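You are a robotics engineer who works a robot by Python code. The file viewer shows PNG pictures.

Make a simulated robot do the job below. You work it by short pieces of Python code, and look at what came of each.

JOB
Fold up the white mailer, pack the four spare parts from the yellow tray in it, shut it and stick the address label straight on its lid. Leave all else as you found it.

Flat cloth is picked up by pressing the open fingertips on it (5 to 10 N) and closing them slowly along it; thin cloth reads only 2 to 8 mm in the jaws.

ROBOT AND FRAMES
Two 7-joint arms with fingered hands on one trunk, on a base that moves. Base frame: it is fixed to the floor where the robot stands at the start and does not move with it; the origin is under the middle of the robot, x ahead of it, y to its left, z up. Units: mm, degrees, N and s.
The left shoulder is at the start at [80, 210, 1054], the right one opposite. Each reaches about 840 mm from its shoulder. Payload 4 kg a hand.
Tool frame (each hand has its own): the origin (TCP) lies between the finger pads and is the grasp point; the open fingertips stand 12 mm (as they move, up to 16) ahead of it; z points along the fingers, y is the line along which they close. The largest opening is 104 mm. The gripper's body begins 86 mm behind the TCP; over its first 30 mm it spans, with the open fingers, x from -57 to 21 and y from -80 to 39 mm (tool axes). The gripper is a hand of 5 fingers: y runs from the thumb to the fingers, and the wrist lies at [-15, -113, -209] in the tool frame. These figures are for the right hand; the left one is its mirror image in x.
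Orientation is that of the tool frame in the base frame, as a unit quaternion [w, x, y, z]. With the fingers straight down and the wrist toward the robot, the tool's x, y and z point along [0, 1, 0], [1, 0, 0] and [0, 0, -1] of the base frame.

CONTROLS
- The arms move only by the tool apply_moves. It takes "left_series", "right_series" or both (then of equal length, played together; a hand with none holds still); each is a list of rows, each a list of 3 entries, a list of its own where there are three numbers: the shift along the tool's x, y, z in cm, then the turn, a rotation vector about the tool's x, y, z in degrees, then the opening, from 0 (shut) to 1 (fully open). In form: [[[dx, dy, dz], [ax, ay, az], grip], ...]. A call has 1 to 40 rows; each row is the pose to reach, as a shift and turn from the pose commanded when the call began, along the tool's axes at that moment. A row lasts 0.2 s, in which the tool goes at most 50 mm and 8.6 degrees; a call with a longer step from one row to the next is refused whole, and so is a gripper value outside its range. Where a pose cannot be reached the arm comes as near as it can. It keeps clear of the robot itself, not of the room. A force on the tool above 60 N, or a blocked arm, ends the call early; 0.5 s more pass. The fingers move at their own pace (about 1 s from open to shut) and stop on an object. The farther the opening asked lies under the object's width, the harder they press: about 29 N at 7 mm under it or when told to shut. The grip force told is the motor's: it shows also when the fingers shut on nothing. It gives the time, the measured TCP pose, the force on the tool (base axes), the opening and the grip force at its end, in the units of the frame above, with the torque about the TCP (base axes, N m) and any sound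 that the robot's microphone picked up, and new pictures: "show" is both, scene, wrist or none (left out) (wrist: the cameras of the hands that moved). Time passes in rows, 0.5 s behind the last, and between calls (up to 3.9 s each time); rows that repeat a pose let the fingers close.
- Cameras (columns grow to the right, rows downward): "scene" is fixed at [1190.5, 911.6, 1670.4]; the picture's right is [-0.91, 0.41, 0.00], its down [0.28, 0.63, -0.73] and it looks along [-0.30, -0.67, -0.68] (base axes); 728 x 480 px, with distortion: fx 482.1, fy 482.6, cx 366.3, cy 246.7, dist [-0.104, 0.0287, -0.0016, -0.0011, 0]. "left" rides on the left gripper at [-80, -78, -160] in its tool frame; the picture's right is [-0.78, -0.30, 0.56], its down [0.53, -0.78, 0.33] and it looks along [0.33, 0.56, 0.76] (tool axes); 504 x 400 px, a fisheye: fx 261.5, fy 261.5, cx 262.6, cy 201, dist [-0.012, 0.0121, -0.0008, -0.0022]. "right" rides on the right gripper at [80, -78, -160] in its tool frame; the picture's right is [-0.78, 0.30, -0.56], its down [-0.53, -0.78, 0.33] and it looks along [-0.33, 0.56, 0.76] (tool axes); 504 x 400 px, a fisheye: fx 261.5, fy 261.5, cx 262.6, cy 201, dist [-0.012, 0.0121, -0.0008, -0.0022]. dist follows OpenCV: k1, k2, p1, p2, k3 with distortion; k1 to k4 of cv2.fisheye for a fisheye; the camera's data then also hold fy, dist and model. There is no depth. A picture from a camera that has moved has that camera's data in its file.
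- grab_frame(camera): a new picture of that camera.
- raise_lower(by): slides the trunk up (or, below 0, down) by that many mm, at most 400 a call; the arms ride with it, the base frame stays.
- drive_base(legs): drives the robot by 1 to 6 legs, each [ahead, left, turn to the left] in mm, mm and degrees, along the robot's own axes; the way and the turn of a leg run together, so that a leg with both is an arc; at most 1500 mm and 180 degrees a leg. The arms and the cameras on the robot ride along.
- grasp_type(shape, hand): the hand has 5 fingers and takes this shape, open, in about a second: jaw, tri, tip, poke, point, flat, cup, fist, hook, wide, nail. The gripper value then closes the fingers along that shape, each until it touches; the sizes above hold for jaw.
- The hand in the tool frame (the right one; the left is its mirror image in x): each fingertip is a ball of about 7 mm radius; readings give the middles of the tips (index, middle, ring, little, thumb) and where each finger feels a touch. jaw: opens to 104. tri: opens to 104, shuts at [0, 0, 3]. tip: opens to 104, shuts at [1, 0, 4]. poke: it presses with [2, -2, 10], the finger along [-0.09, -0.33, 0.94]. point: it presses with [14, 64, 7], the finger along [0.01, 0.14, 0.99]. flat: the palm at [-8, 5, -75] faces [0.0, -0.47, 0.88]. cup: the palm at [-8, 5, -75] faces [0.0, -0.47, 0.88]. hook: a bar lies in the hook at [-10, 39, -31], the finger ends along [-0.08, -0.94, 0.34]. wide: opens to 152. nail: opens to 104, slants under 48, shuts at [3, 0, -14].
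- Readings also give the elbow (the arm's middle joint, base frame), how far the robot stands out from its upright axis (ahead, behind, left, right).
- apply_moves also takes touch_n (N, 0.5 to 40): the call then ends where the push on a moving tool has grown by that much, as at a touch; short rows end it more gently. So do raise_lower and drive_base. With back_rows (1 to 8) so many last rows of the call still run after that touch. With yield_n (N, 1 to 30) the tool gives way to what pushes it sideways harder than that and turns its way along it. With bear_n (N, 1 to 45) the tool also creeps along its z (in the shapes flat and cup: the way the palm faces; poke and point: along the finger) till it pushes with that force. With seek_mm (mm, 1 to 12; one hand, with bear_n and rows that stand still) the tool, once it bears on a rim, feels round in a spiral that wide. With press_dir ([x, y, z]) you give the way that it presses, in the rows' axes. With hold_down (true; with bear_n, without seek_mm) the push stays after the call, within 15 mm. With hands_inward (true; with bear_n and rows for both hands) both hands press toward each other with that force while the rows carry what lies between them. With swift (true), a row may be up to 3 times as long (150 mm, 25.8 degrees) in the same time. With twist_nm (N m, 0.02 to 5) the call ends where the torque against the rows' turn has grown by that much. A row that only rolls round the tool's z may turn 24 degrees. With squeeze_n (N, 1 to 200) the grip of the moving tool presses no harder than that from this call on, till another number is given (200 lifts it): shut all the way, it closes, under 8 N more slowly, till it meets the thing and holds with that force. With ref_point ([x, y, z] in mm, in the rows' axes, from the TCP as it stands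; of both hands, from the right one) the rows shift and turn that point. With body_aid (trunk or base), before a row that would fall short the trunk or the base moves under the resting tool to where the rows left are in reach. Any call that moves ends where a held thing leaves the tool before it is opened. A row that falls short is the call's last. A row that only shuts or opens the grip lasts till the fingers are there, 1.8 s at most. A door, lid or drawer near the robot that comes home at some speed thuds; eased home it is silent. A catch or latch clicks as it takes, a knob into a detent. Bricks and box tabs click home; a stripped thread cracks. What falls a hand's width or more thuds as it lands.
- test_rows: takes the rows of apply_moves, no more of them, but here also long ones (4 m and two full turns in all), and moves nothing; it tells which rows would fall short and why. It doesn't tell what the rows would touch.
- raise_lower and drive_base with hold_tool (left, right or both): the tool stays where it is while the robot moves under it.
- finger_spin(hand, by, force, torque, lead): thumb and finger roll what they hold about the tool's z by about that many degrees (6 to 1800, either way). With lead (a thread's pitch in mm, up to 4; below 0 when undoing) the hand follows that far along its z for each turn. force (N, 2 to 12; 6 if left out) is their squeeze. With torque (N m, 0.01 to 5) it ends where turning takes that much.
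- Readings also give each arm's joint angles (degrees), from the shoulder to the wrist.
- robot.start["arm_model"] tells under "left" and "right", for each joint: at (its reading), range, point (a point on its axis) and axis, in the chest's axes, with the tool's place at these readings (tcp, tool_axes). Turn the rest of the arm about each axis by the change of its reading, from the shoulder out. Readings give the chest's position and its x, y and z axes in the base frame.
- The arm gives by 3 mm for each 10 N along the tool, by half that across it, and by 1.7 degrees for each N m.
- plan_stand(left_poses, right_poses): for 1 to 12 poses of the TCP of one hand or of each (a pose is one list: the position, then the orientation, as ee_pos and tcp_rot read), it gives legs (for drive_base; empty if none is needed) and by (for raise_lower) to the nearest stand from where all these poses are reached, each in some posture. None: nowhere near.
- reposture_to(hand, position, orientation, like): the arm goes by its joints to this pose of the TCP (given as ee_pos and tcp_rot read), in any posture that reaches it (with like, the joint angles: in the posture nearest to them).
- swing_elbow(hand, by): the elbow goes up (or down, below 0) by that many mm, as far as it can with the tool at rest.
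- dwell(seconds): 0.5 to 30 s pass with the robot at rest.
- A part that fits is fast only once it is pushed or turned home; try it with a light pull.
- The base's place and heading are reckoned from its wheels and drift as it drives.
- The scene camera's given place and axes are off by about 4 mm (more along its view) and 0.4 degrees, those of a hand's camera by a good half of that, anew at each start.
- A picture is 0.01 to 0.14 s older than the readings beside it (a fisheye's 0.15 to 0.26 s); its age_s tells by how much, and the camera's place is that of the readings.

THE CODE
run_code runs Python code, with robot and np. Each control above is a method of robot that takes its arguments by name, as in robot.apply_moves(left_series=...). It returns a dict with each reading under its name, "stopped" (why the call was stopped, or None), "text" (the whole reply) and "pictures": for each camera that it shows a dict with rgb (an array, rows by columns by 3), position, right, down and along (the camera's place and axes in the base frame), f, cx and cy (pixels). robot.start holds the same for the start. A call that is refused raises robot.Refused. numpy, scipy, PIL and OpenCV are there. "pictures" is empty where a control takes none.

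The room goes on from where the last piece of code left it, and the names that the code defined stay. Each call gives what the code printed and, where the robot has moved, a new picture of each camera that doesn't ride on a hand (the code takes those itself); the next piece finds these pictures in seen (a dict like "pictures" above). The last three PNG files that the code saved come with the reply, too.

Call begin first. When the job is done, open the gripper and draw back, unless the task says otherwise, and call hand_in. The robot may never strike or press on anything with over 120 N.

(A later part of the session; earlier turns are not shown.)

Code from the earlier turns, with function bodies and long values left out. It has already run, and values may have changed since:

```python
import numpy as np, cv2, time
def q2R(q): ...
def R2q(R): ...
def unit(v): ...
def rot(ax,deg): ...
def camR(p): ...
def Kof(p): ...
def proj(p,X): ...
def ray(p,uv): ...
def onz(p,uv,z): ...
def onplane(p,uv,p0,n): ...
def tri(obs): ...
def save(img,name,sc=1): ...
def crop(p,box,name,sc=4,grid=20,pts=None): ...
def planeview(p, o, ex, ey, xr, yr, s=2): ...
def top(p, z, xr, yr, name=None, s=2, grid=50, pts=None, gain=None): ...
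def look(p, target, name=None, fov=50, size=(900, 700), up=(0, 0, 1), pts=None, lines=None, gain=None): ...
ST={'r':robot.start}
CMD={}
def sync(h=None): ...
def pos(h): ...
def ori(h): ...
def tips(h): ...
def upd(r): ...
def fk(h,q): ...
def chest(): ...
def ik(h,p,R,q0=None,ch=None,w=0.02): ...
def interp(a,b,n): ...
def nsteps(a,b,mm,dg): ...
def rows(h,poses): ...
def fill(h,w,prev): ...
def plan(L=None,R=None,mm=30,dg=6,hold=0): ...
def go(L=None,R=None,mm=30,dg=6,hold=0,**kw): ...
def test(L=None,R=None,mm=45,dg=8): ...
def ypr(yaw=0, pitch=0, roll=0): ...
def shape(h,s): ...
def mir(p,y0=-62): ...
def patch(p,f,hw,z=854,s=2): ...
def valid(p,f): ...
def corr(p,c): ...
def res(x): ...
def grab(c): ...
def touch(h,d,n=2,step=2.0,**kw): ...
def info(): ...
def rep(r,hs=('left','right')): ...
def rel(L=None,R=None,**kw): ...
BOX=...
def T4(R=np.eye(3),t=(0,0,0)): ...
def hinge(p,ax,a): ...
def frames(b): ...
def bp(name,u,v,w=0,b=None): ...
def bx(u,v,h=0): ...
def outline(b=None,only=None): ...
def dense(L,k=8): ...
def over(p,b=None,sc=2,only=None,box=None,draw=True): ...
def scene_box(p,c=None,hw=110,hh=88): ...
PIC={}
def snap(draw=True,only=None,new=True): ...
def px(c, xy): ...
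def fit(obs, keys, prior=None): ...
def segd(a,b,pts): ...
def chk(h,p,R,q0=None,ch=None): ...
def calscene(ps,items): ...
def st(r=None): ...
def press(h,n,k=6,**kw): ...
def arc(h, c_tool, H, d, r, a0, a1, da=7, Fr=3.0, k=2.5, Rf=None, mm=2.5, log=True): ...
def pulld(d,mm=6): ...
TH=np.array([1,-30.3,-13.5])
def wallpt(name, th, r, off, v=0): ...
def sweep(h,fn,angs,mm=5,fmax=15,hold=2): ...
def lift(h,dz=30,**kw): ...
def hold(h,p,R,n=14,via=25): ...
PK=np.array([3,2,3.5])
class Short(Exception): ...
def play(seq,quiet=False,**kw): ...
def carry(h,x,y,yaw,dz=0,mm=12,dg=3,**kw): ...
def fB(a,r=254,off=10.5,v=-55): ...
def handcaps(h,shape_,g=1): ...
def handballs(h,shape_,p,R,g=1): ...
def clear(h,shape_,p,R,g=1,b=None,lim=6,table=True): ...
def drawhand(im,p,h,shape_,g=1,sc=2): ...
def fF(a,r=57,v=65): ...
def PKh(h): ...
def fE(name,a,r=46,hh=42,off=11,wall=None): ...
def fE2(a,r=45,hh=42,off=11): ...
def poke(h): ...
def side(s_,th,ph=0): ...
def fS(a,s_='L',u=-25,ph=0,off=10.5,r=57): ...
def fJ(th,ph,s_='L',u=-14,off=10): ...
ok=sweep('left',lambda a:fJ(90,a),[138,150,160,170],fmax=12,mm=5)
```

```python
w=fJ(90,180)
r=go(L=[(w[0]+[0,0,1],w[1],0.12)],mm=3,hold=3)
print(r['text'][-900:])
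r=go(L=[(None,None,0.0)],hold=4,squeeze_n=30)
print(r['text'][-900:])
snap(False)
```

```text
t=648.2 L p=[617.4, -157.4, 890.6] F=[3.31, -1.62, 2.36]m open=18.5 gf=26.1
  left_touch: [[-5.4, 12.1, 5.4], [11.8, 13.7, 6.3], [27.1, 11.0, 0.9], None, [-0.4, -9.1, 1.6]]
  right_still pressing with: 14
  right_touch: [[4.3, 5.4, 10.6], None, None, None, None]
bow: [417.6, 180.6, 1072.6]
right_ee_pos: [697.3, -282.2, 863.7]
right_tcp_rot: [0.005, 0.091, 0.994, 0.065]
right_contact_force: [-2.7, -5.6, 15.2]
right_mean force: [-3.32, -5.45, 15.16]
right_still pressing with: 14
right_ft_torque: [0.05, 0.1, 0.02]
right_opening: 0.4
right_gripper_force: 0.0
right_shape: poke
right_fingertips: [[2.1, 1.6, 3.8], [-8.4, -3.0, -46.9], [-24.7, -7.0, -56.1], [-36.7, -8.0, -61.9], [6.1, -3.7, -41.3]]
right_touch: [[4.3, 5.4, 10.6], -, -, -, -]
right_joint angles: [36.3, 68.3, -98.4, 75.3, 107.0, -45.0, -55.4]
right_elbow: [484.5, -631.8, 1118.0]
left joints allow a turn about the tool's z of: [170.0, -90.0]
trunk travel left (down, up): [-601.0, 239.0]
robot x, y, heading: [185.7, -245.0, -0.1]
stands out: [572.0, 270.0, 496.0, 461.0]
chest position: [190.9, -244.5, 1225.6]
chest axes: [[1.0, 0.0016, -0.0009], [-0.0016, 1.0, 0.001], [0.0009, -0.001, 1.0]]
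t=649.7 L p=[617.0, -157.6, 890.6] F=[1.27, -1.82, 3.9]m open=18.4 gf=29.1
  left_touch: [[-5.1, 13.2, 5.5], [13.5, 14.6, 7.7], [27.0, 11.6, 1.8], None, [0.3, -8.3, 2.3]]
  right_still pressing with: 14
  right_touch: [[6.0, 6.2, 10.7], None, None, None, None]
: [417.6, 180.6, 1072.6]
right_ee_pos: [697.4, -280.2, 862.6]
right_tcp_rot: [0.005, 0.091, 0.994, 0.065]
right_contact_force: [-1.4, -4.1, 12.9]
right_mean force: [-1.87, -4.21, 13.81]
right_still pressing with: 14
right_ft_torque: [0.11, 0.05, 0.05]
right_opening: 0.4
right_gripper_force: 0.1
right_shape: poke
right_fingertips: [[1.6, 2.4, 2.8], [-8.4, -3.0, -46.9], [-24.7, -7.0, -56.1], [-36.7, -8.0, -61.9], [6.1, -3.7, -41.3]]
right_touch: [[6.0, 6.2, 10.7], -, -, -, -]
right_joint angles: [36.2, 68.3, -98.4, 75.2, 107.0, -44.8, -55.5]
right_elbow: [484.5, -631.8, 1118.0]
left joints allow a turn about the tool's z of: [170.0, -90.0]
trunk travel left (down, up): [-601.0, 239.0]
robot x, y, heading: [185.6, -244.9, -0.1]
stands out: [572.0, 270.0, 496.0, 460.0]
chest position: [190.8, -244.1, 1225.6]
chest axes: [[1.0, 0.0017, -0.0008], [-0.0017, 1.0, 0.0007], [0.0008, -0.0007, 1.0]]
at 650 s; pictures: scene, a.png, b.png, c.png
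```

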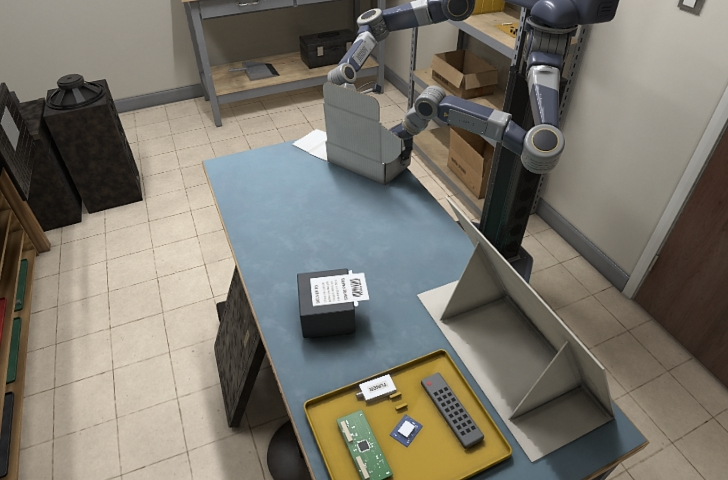

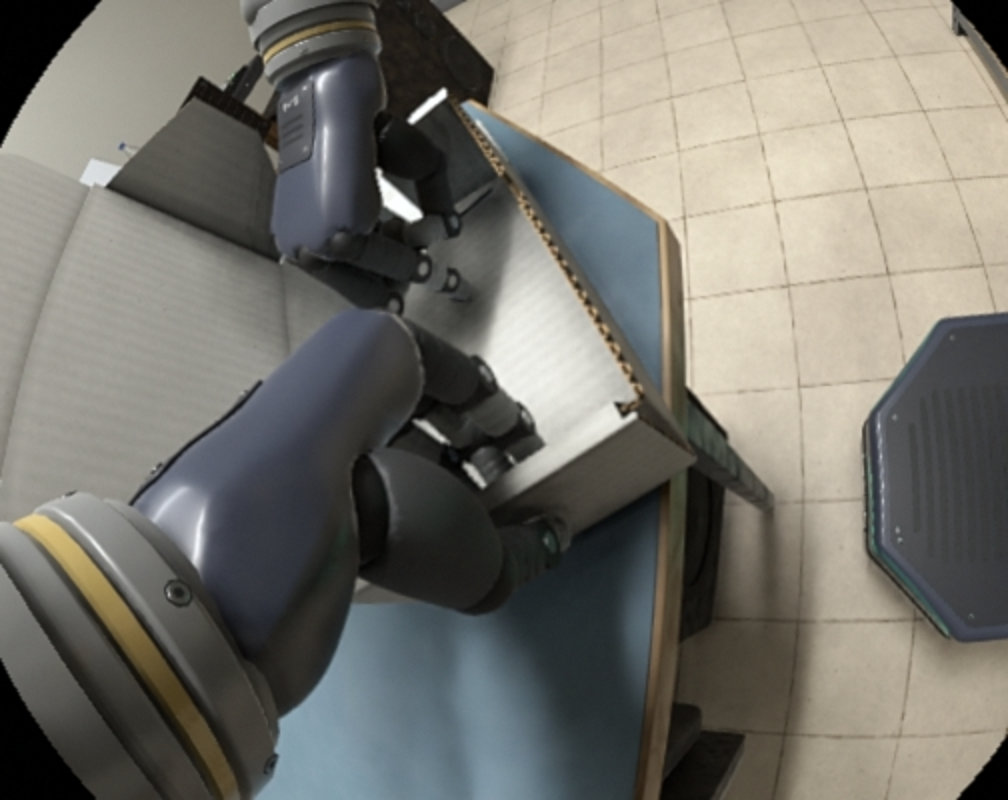

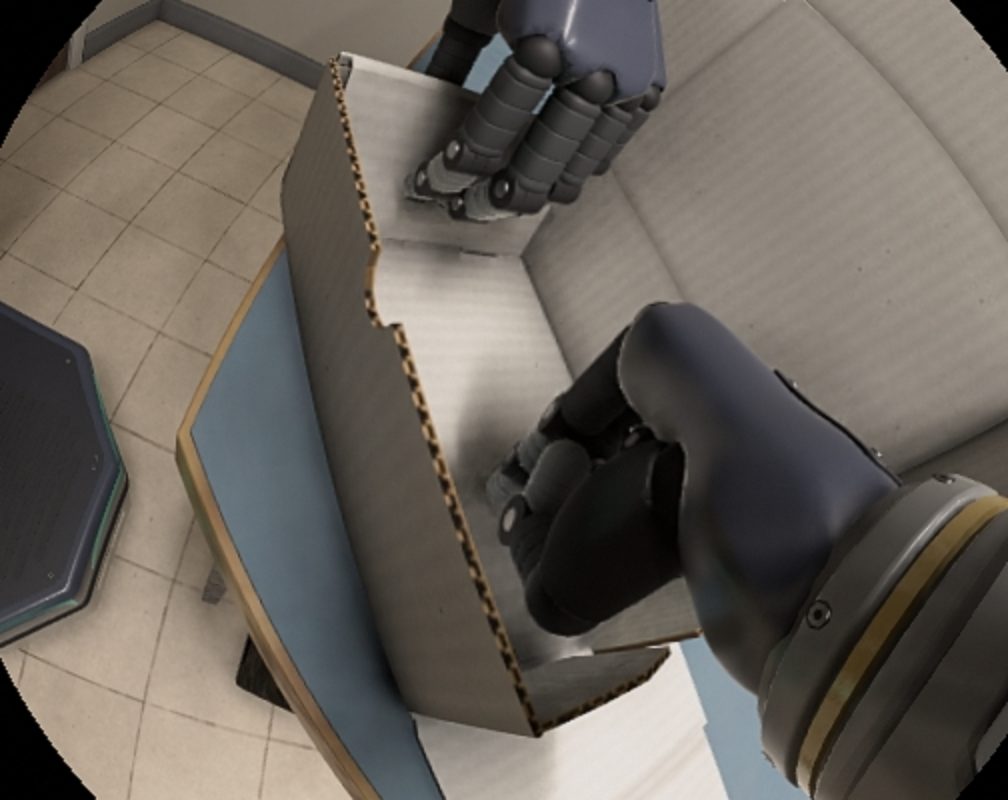

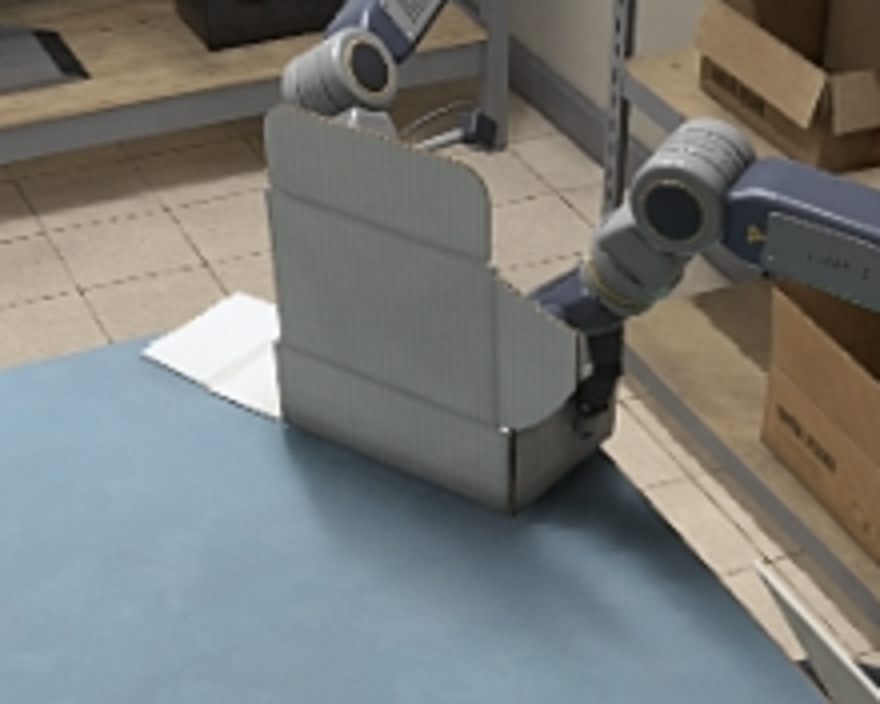

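```python
b=side('L',90,180); b.update(F=89,B=89)
over(PIC['right'],b=b,sc=7,box=(150,15,300,145),only=['base','IL','SL','PL','F','B']).save('b.png')
over(PIC['right'],b=b,sc=7,box=(150,15,300,145),draw=False).save('c.png')
over(PIC['left'],b=b,sc=6,box=(200,150,370,300),only=['base','IL','SL','PL','F','B']).save('a.png')
M=np.linalg.inv(frames(BOX)['base'])
print(np.round((np.c_[tips('left'),np.ones(5)]@M.T)[:,:3],1))
```

```text
[[-20.   86.2  33.9]
 [ -4.3  85.9  33.3]
 [ 12.7  87.   36.1]
 [ 26.6  86.6  48.5]
 [-14.4 116.6  37.2]]
at 650 s; pictures: b.png, c.png, a.png
```

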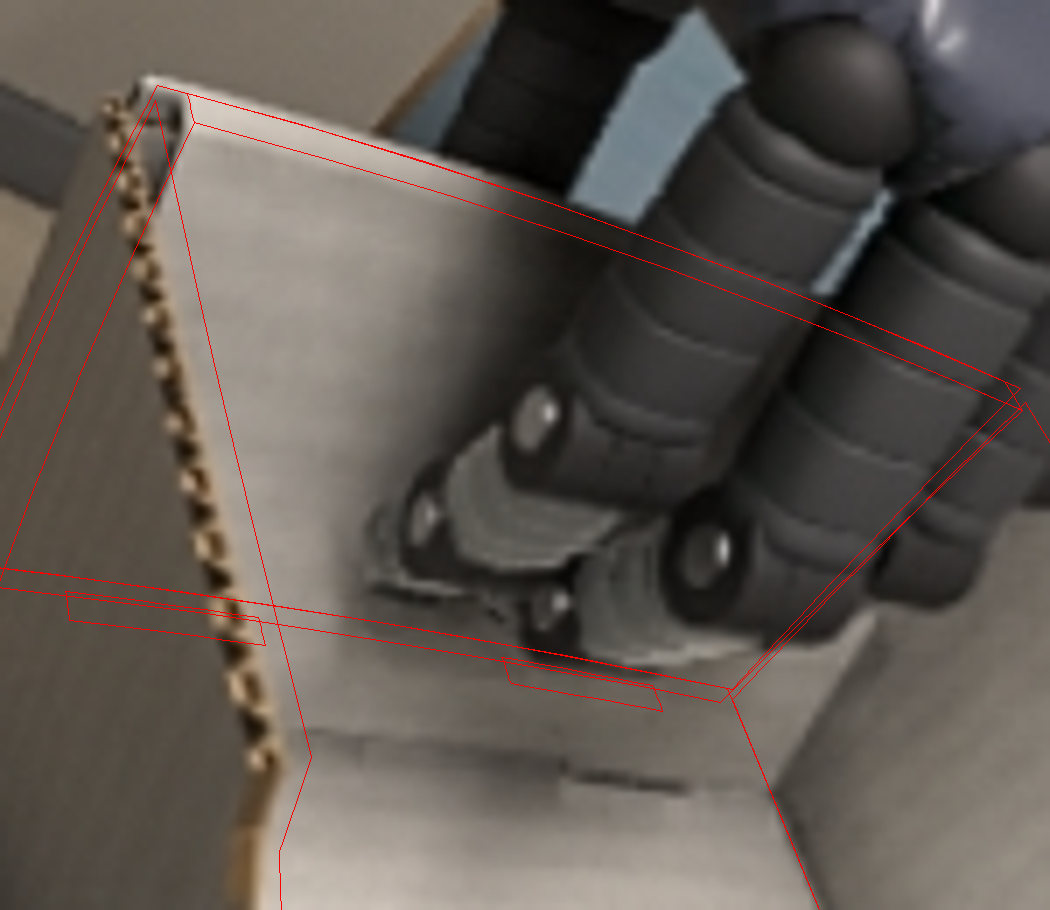

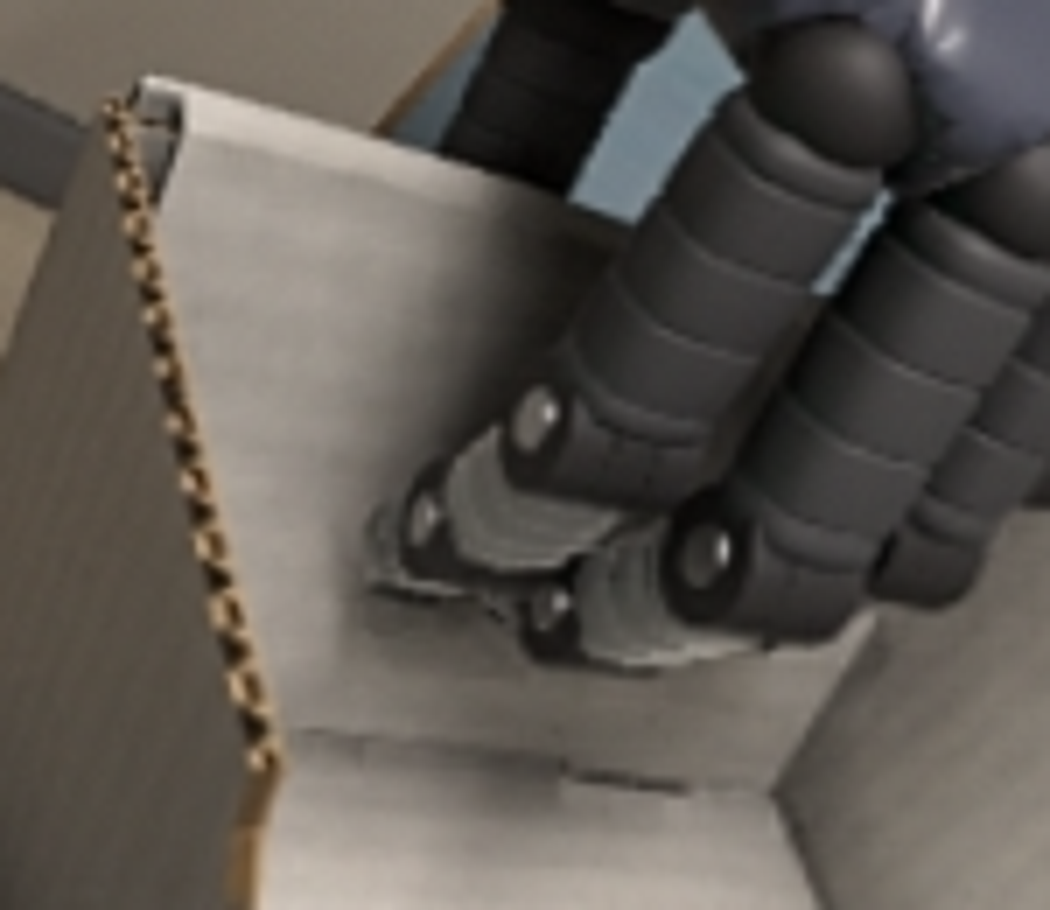

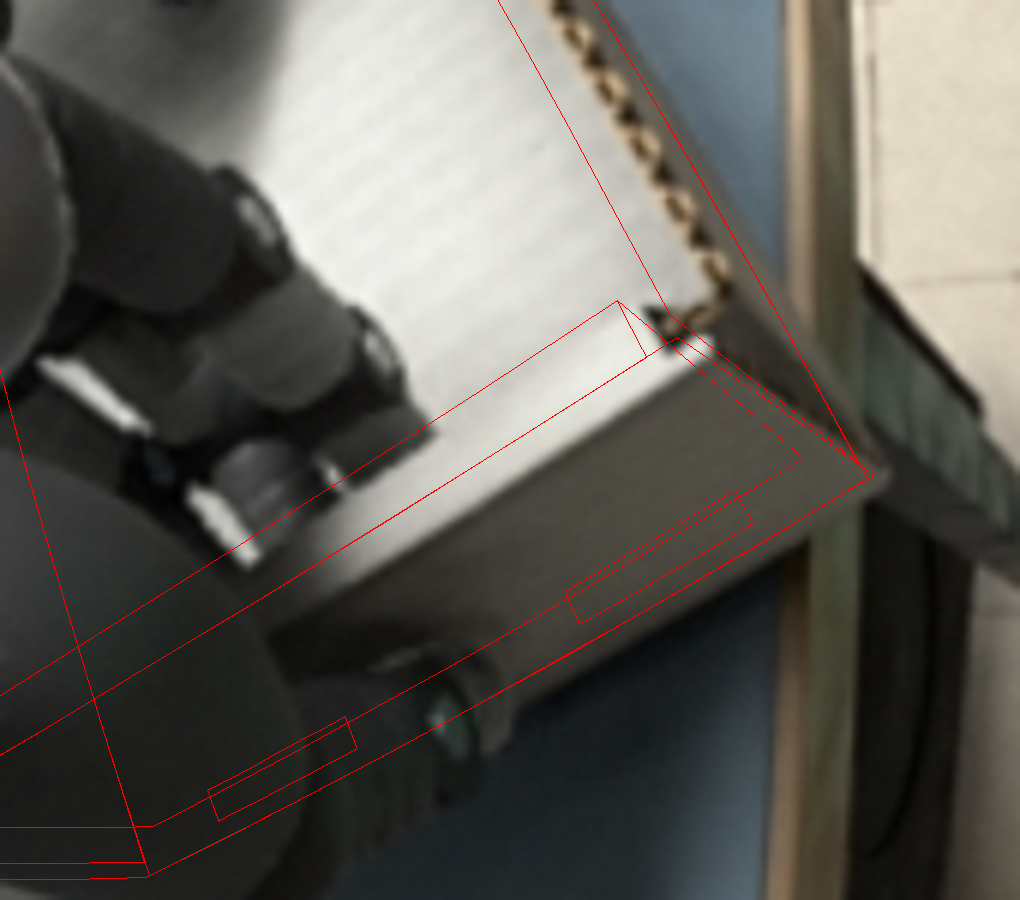

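```python
Rj=ypr(BOX['yaw']-90,0)
def fP(g,h,s_='L',u=-14,vo=117.3,pt=0):
    sv=1 if s_=='L' else -1
    R=ypr(BOX['yaw']-sv*90,pt); gap=15+104*g
    return (bx(u,sv*vo,h)-R@np.array([0,-gap/2,2.5]),R,g)
print(clear('left','jaw',*fP(.12,13),b=side('L',90,176)))
CMD['left'][2]=0.16
sweep('left',lambda g:fP(g,36),[.24,.32],fmax=10,mm=3)
sweep('left',lambda h:fP(.32,h),[25,14],fmax=10,mm=4)
sweep('left',lambda g:fP(g,14),[.26,.2,.14],fmax=12,mm=3)
rep(ST['last'])
snap(False)
```

```text
m2-IL:-3 i2-IL:-3 r2-IL:-3 l2-IL:-2 t2-SL:-1 t2-FL:-0 m2-base:4 i2-base:4 t1-SL:4 t1-FL:5 m2-table:6
a 0.24 F [-1.3  2.1  0.3] |F| 2.5 e [-1.5  0.8  0.7] [(0, [-5.6, 11.8, 5.3]), (4, [-0.2, -11.2, 2.1])] | o [-1.0, -3.48, 12.9] 
a 0.32 F [-1.   1.6  0.8] |F| 2.0 e [-0.4  0.6  0.6] [(0, [-5.9, 17.0, 7.0]), (4, [0.1, -17.2, 2.5])] | o [-1.14, -2.95, 12.96] 
a 25 F [-2.5  4.2  3.5] |F| 6.0 e [-3.2  0.4  1.3] [(0, [-5.0, 15.8, 6.3]), (4, [-0.1, -15.8, 1.3])] | o [-0.61, -3.77, 13.28] 
a 14 F [-3.8  5.3  5.1] |F| 8.3 e [-2.   0.2  2. ] [(0, [-6.4, 15.8, 5.8]), (1, [10.6, 16.5, 4.6]), (4, [0.6, -16.1, 3.0])] | o [-0.86, -4.37, 13.31] 
a 0.26 F [-2.6  3.4  3.2] |F| 5.4 e [-0.5 -0.1  0.8] [(0, [-5.9, 14.8, 4.9]), (2, [28.0, 13.3, 2.0]), (4, [0.2, -14.4, 3.0])] | o [-0.91, -4.7, 13.51] 
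a 0.2 F [-2.   4.3  1.8] |F| 5.1 e [-0.1  0.2  0.3] [(0, [-5.8, 11.7, 3.7]), (1, [11.2, 10.4, 4.7]), (2, [26.9, 11.2, 1.2]), (4, [-0.1, -10.3, 2.7])] | o [-1.66, -5.35, 13.04] 
a 0.14 F [-4.2  6.5  0.1] |F| 7.7 e [ 0.1  0.5 -0.6] [(0, [-6.3, 6.4, 3.4]), (1, [11.2, 5.2, 2.0]), (2, [28.1, 4.9, -0.5]), (4, [-0.5, -4.4, 0.7])] | o [-0.77, -4.72, 13.36] 
t=659.4 L p=[618.4, -157.2, 868.6] F=[-4.18, 6.46, 0.08]m open=13.4 gf=8.4
R p=[698.7, -279.0, 862.5] F=[-0.77, -4.72, 13.36]m open=0.4 gf=0.1
  left_touch: [[-6.3, 6.4, 3.4], [11.2, 5.2, 2.0], [28.1, 4.9, -0.5], None, [-0.5, -4.4, 0.7]]
  right_still pressing with: 14
  right_touch: [[3.9, 7.2, 11.0], None, None, None, None]
  heard: click, click
at 659 s; pictures: scene, a.png, b.png, c.png
```

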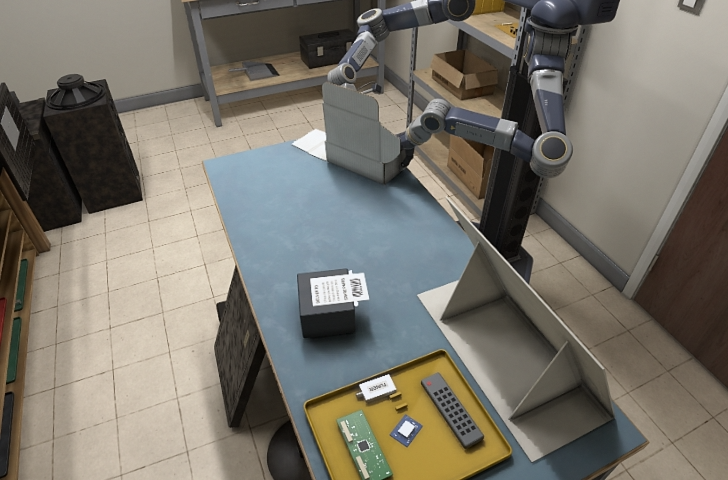

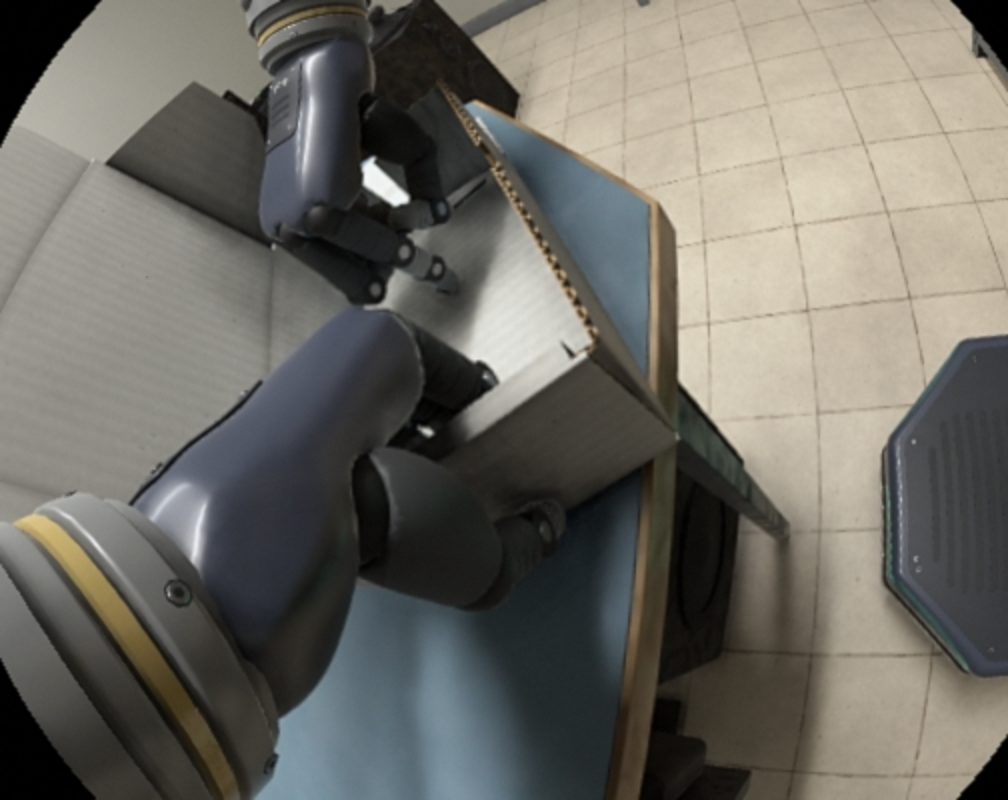

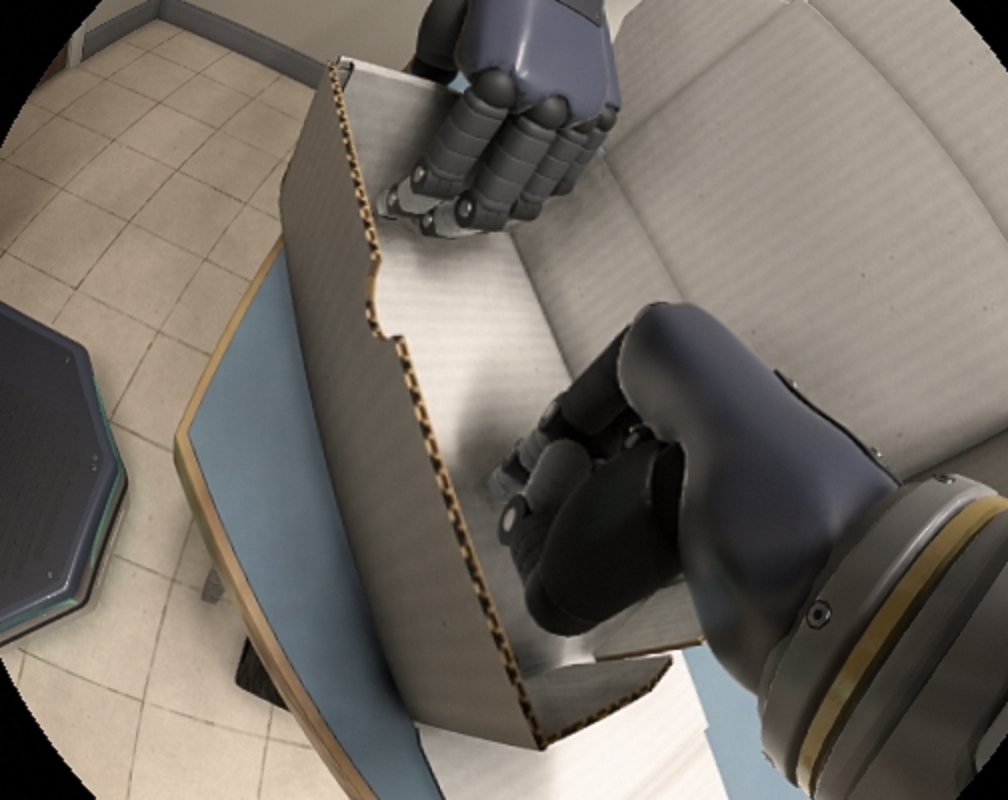

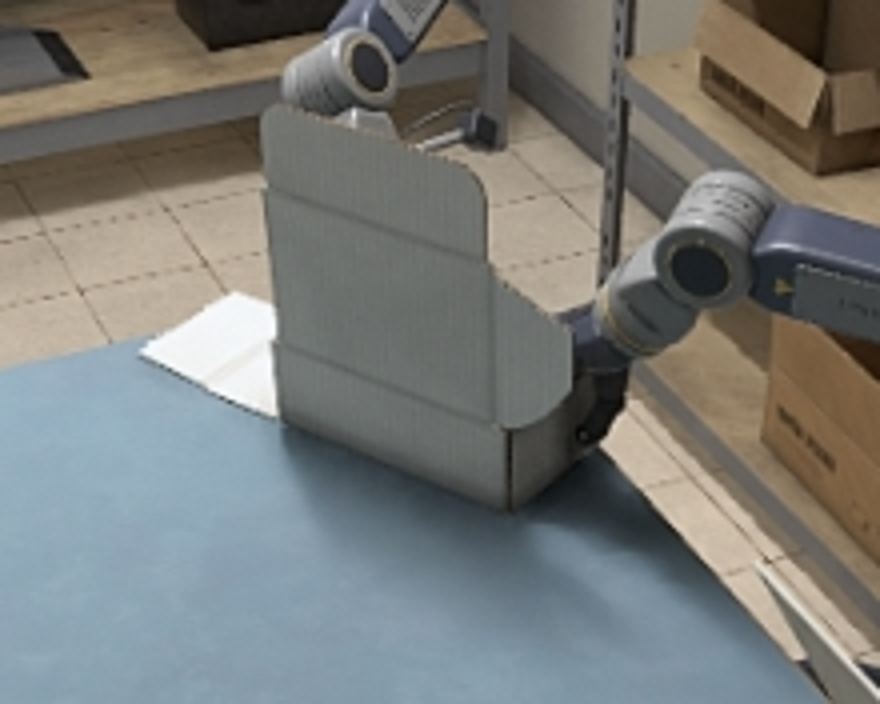

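```python
w=fP(.1,14,vo=118.5)
go(L=[(w[0],w[1],.05)],hold=3,mm=3)
go(L=[(None,None,.4)],hold=3)
go(L=[(CMD['left'][0]+[0,0,90],)],mm=15,hold=2)
BOX.update(side('L',90,180))
snap(True)
```

```text
t=661.6 L p=[618.0, -155.2, 869.8] F=[-0.68, 0.97, 0.79]m open=10.7 gf=23.5
  left_touch: [[-5.7, 7.4, 3.4], [10.8, 5.4, 2.3], [26.6, 5.1, -0.2], None, [-0.1, -2.8, 1.3]]
  right_still pressing with: 14
  right_touch: [[4.4, 7.7, 10.8], None, None, None, None]
t=663.6 L p=[616.9, -155.1, 868.3] F=[-0.22, -0.31, 0.76]m open=42.1 gf=0.1
  right_still pressing with: 14
  right_touch: [[3.2, 7.5, 11.0], None, None, None, None]
  heard: click, click
t=665.5 L p=[617.5, -154.7, 958.5] F=[-0.08, 0.03, 0.55]m open=42.1 gf=0.1
  right_still pressing with: 14
  right_touch: [[3.2, 7.4, 12.2], None, None, None, None]
at 666 s; pictures: scene, a.png, b.png, c.png
```

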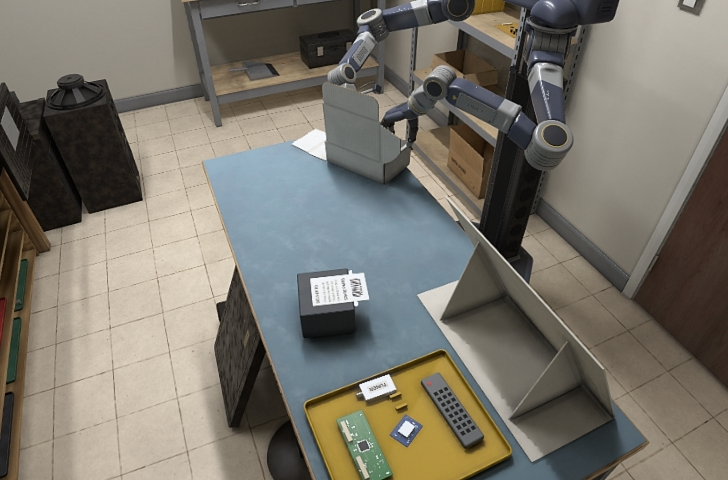

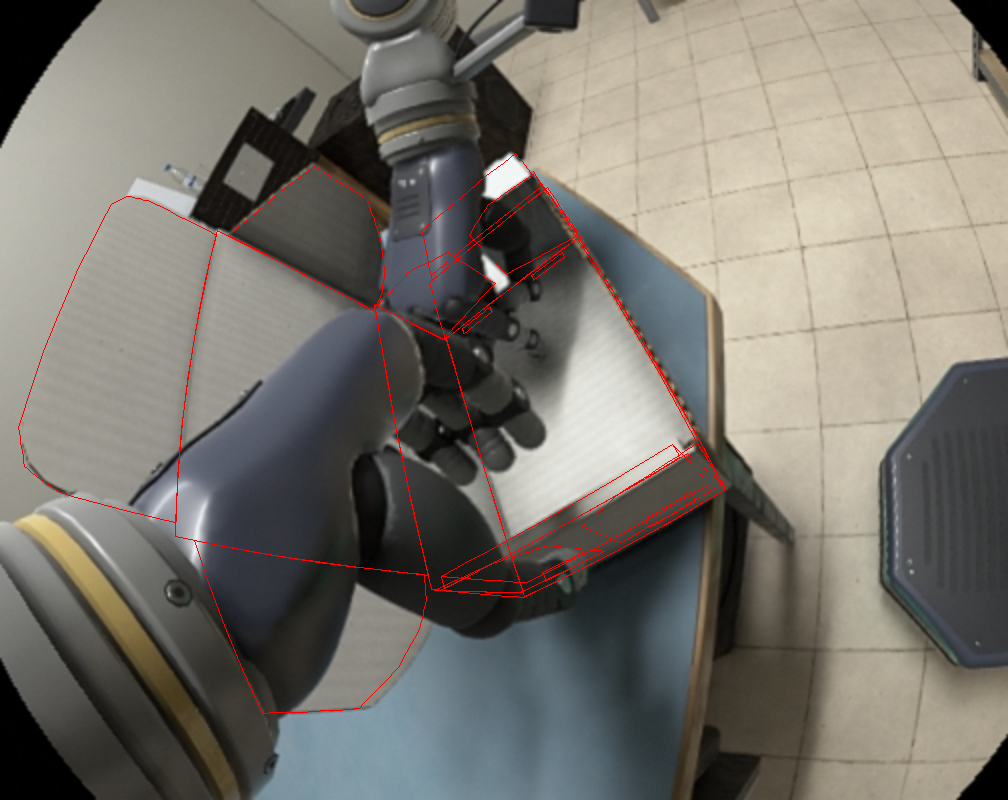

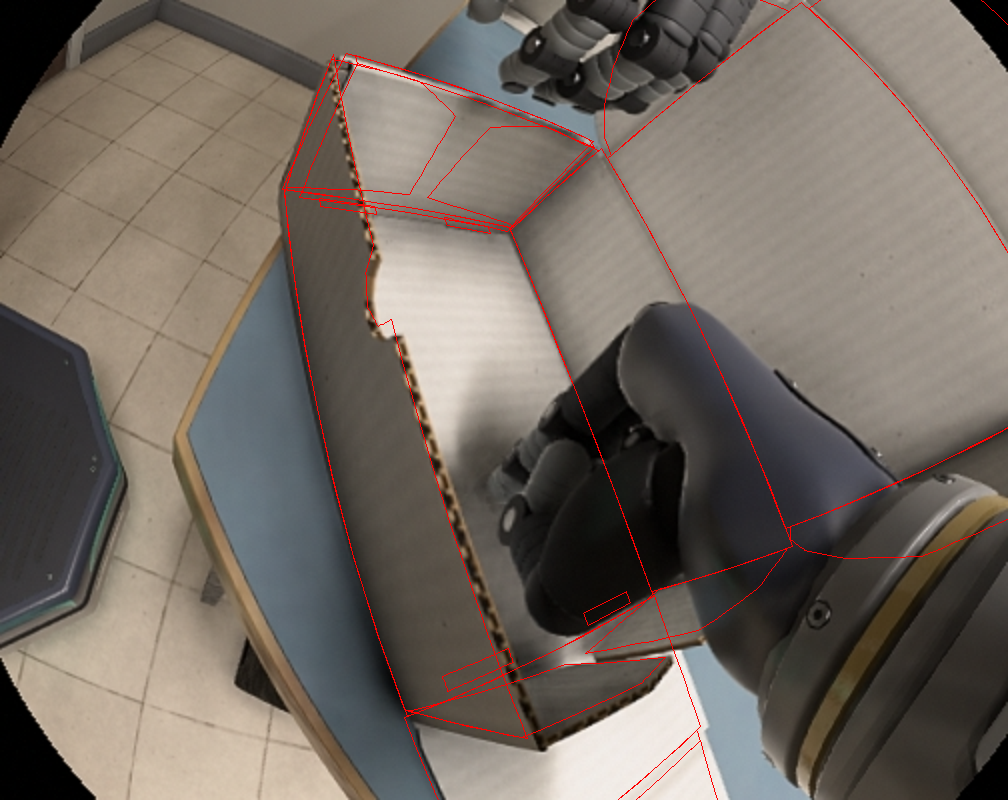

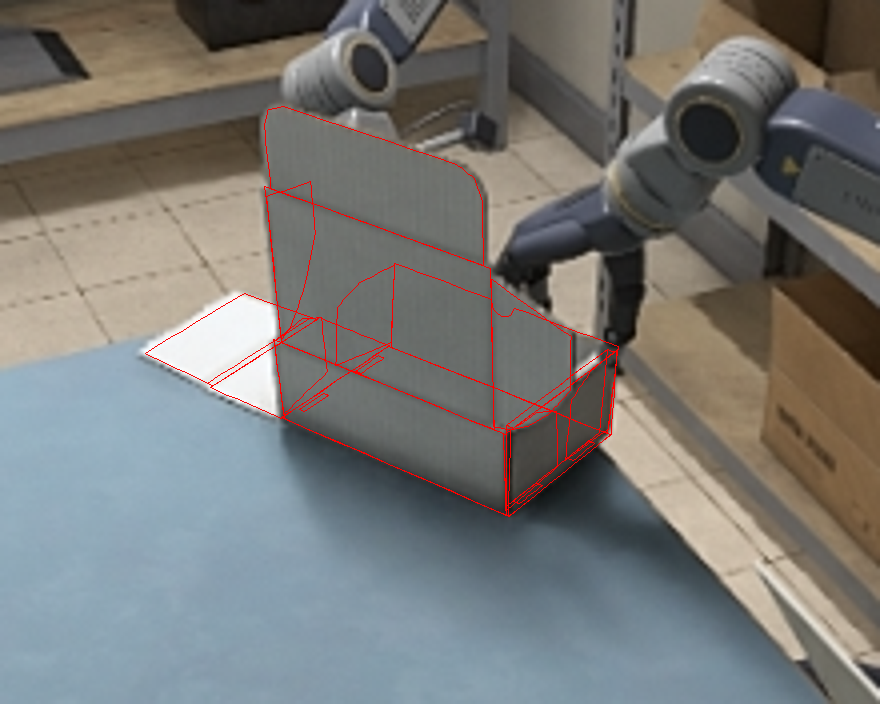

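```python
over(PIC['right'],sc=7,box=(160,15,310,145),only=['base','IL','SL','PL','F','B']).save('b.png')
over(PIC['right'],sc=7,box=(160,15,310,145),draw=False).save('c.png')
top(PIC['scene'],852,(540,960),(-520,60),'a.png',s=1.8)
info()
```

```text
left elbow [411.5, 194.7, 1086.5] q [53.3, 63.3, -84.4, 110.5, 71.2, -67.0, -8.0] tips [[626.0, -181.8, 954.4], [603.3, -129.4, 955.6]]
right elbow [485.7, -634.3, 1117.9] q [36.3, 68.3, -98.4, 75.3, 107.0, -44.7, -55.4] tips [[697.6, -275.4, 858.9], [691.0, -286.5, 902.9]]
at 666 s; pictures: b.png, c.png, a.png
```

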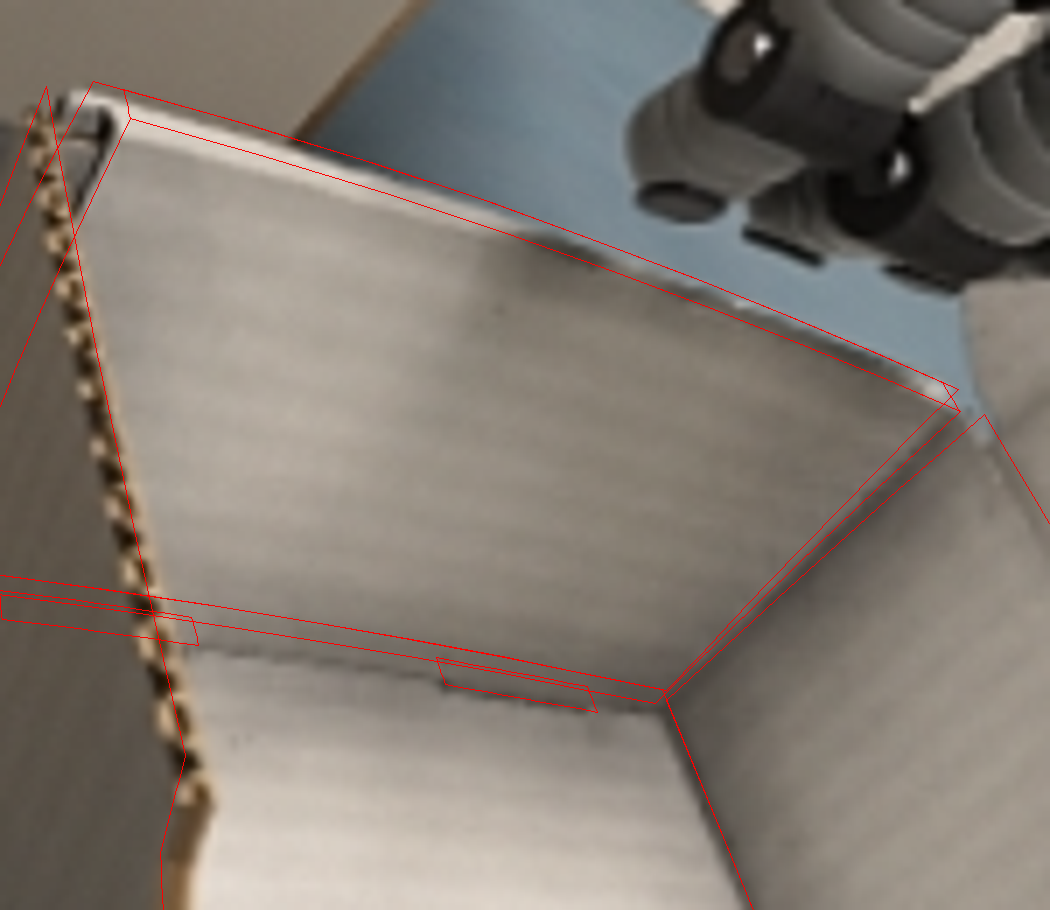

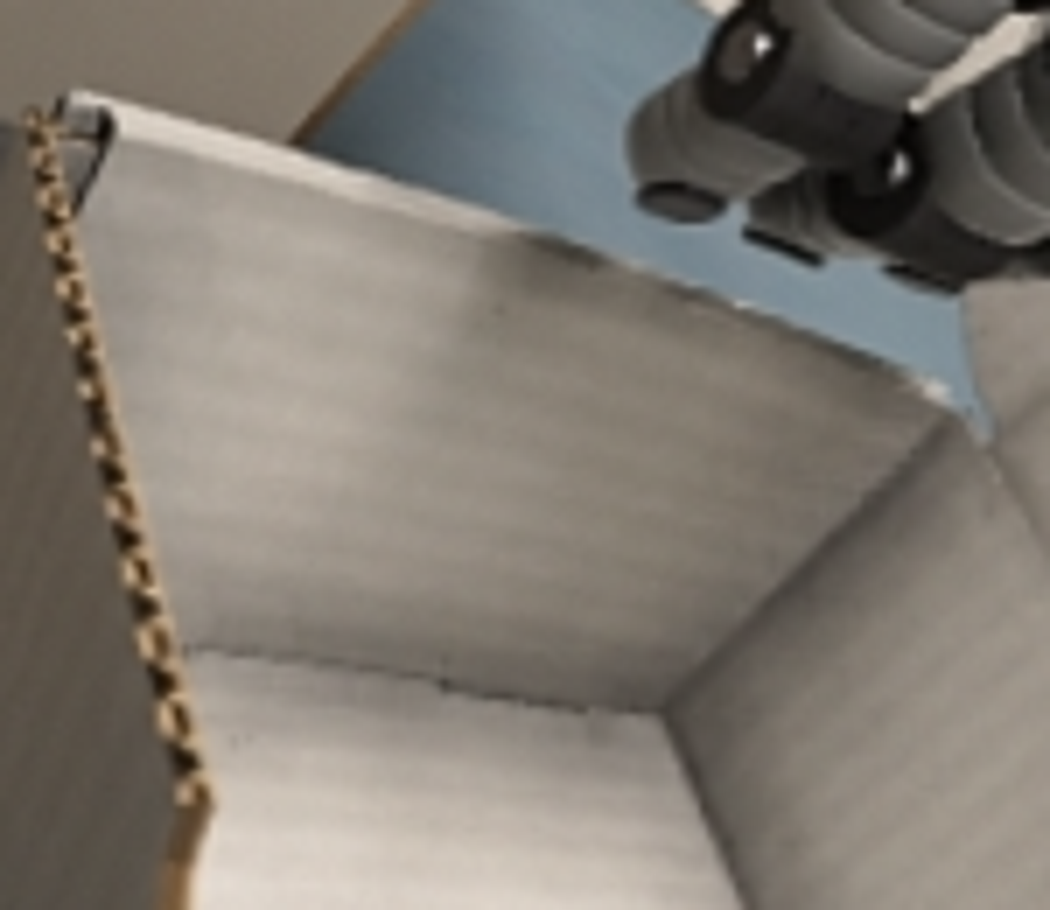

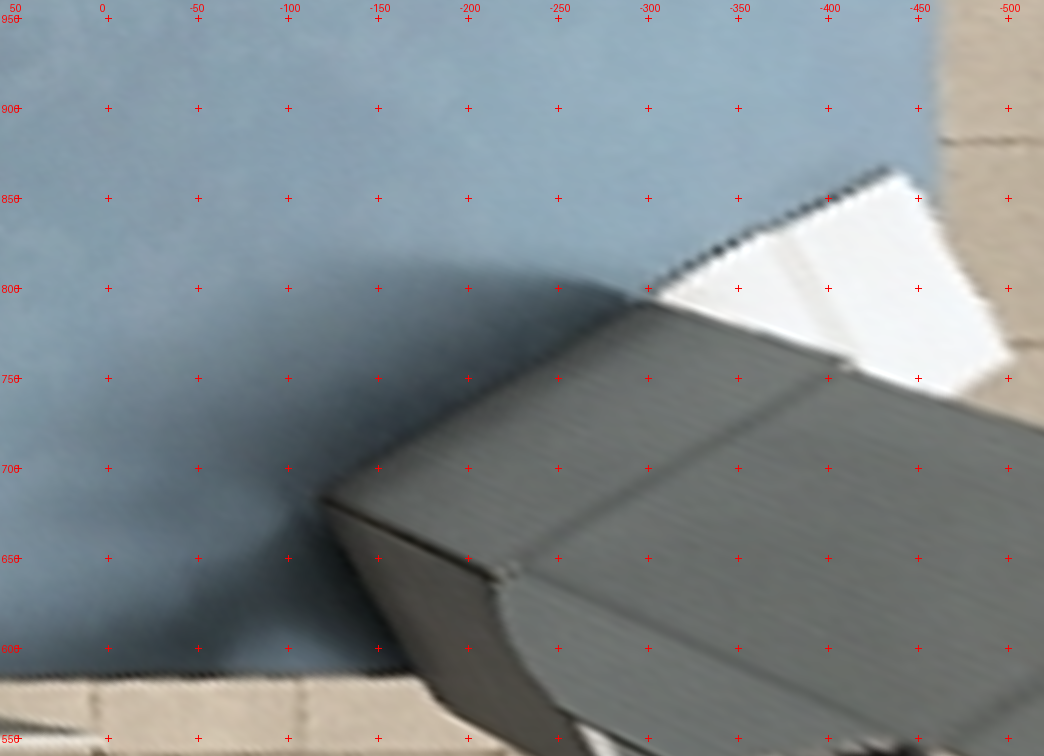

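```python
print(PK,PKh('left'),TH)
def hh(sl,pl,Rl,gl,sr,pr,Rr,gr):
    A=handballs('left',sl,pl,Rl,gl); B=handballs('right',sr,pr,Rr,gr)
    X=np.array([a[1] for a in A]); Y=np.array([a[1] for a in B]); D=np.linalg.norm(X[:,None]-Y[None],axis=2)-np.array([a[2] for a in A])[:,None]-np.array([a[2] for a in B])[None]
    i,j=np.unravel_index(D.argmin(),D.shape); return '%s-%s:%.0f'%(A[i][0],B[j][0],D[i,j])
def wingb(a): return dict(BOX,WR=a,LID=1.5-18*max(0,np.cos(np.radians(a)))*np.clip((78-a)/35,0,1))
def fW(a,yw,pt,ro=0,s=68,t=51):
    R=ypr(BOX['yaw']+yw,pt,ro); return (bp('WR',139.5+s,-(97+t),8,wingb(a))-R@PKh('right'),R)
HL=(bx(-5,28,9.5),ypr(BOX['yaw']-80,7))
print('holder',clear('left','poke',*HL))
for pt in (55,65,75):
  for yw in (-20,-10,0,10):
    w=fW(78,yw,pt); print(pt,yw,clear('right','poke',*w,b=wingb(78),lim=5),'|',hh('poke',*HL,1,'poke',*w,1))
w=fW(78,-10,70); chk('right',*w); chk('left',*HL)
```

```text
[3.  2.  3.5] [-3.   2.   3.5] [  1.  -30.3 -13.5]
holder i2-base:-2 i2-table:0
55 -20 i2-WR:0 m1-WR:4 m0-WR:4 | cam-cam:30
55 -10 i2-WR:0 m1-WR:2 m0-WR:4 i1-WR:4 | cam-cam:67
55 0 i2-WR:0 m1-WR:0 i1-WR:2 m0-WR:3 | palm-t1:92
55 10 m1-WR:-1 i2-WR:0 i1-WR:0 m0-WR:3 | palm-t1:99
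65 -20 i2-WR:0 | cam-cam:34
65 -10 i2-WR:0 i1-WR:5 | cam-cam:70
65 0 i2-WR:0 i1-WR:2 m0-WR:5 | palm-t0:88
65 10 i2-WR:0 i1-WR:0 m0-WR:4 m1-WR:4 | palm-t1:96
75 -20 i2-WR:0 | cam-cam:52
75 -10 i2-WR:0 | palm-t0:71
75 0 i2-WR:0 i1-WR:3 | palm-t0:83
75 10 i2-WR:0 i1-WR:1 | palm-t1:93
right q [  66.   37. -112.   95.   79.   36.  -46.] err 0.0 0.0 elbow [ 329. -630.  989.] wrist [ 533. -411.  961.] board gap 667
left q [ 46.  46. -91.  97.  47. -50.  -1.] err 0.0 0.0 elbow [ 406.  136. 1020.] wrist [ 587. -102. 1056.] board gap 247
at 666 s; pictures: none, as the robot has not moved
```

```python
sync('right'); p0,R0,_=CMD['right']
du=unit(bx(1,0)-bx(0,0)); dv=unit(bx(0,1)-bx(0,0))
path=[(p0+[0,0,15],R0),(p0+[0,0,60]-du*10,R0),(p0+[0,0,115]-du*25,R0),(p0+[0,0,140]-du*90-dv*40,R0)]
for w in path: print(clear('right','poke',*w,lim=10))
go(R=path,mm=15,hold=1)
go(L=[(CMD['left'][0]+[0,0,40]-du*15,None,1)],hold=2,quiet=True)
poke('left')
w=fW(78,-10,68); pre=(w[0]-du*70+dv*6,w[1])
test(R=[pre,w,fW(40,-10,68),fW(0,-10,68),fW(-30,-10,68)])
info()
```

```text
t=669.4 R p=[639.8, -356.9, 997.6] F=[-0.8, 0.1, 0.6] open=0.4 gf=0.0
every row is in reach
right fingertips at the last pose, as now bent (base frame): [[850.0, -311.0, 981.0], [809.0, -337.0, 997.0], [806.0, -356.0, 996.0], [804.0, -369.0, 998.0], [809.0, -321.0, 994.0]]
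left elbow [428.6, 194.1, 1112.0] q [51.1, 68.5, -79.4, 114.5, 75.1, -70.9, -1.8] tips [[601.3, -163.7, 996.8], [596.9, -162.4, 1040.3]]
right elbow [416.2, -709.8, 1188.7] q [56.6, 82.8, -90.8, 98.6, 113.2, -56.6, -46.7] tips [[638.5, -356.3, 995.3], [632.6, -364.8, 1038.3]]
at 675 s; pictures: scene
```

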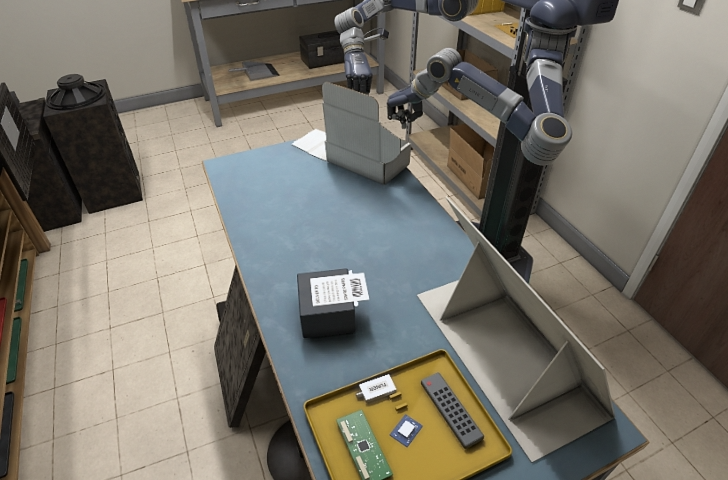

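```python
go(R=[pre],hold=2)
go(L=[(HL[0]+[0,0,130],HL[1]),(HL[0]+[0,0,40],HL[1])],mm=20,hold=2)
info(); snap(True)
```

```text
t=678.6 R p=[686.2, -347.0, 995.4] F=[-0.25, -0.23, -0.11]m open=0.4 gf=0.0
t=681.1 L p=[661.9, -218.1, 901.5] F=[0.11, -0.14, -0.54]m open=0.1 gf=0.0
left elbow [429.6, 153.0, 1053.6] q [44.3, 54.6, -90.6, 101.8, 50.7, -52.7, 6.4] tips [[659.3, -220.0, 898.6], [651.6, -215.5, 941.4]]
right elbow [244.1, -643.2, 993.9] q [92.7, 37.3, -131.1, 107.5, 69.7, 30.9, -44.1] tips [[688.0, -345.0, 994.6], [646.8, -354.9, 1007.6]]
at 681 s; pictures: scene, a.png, b.png, c.png
```

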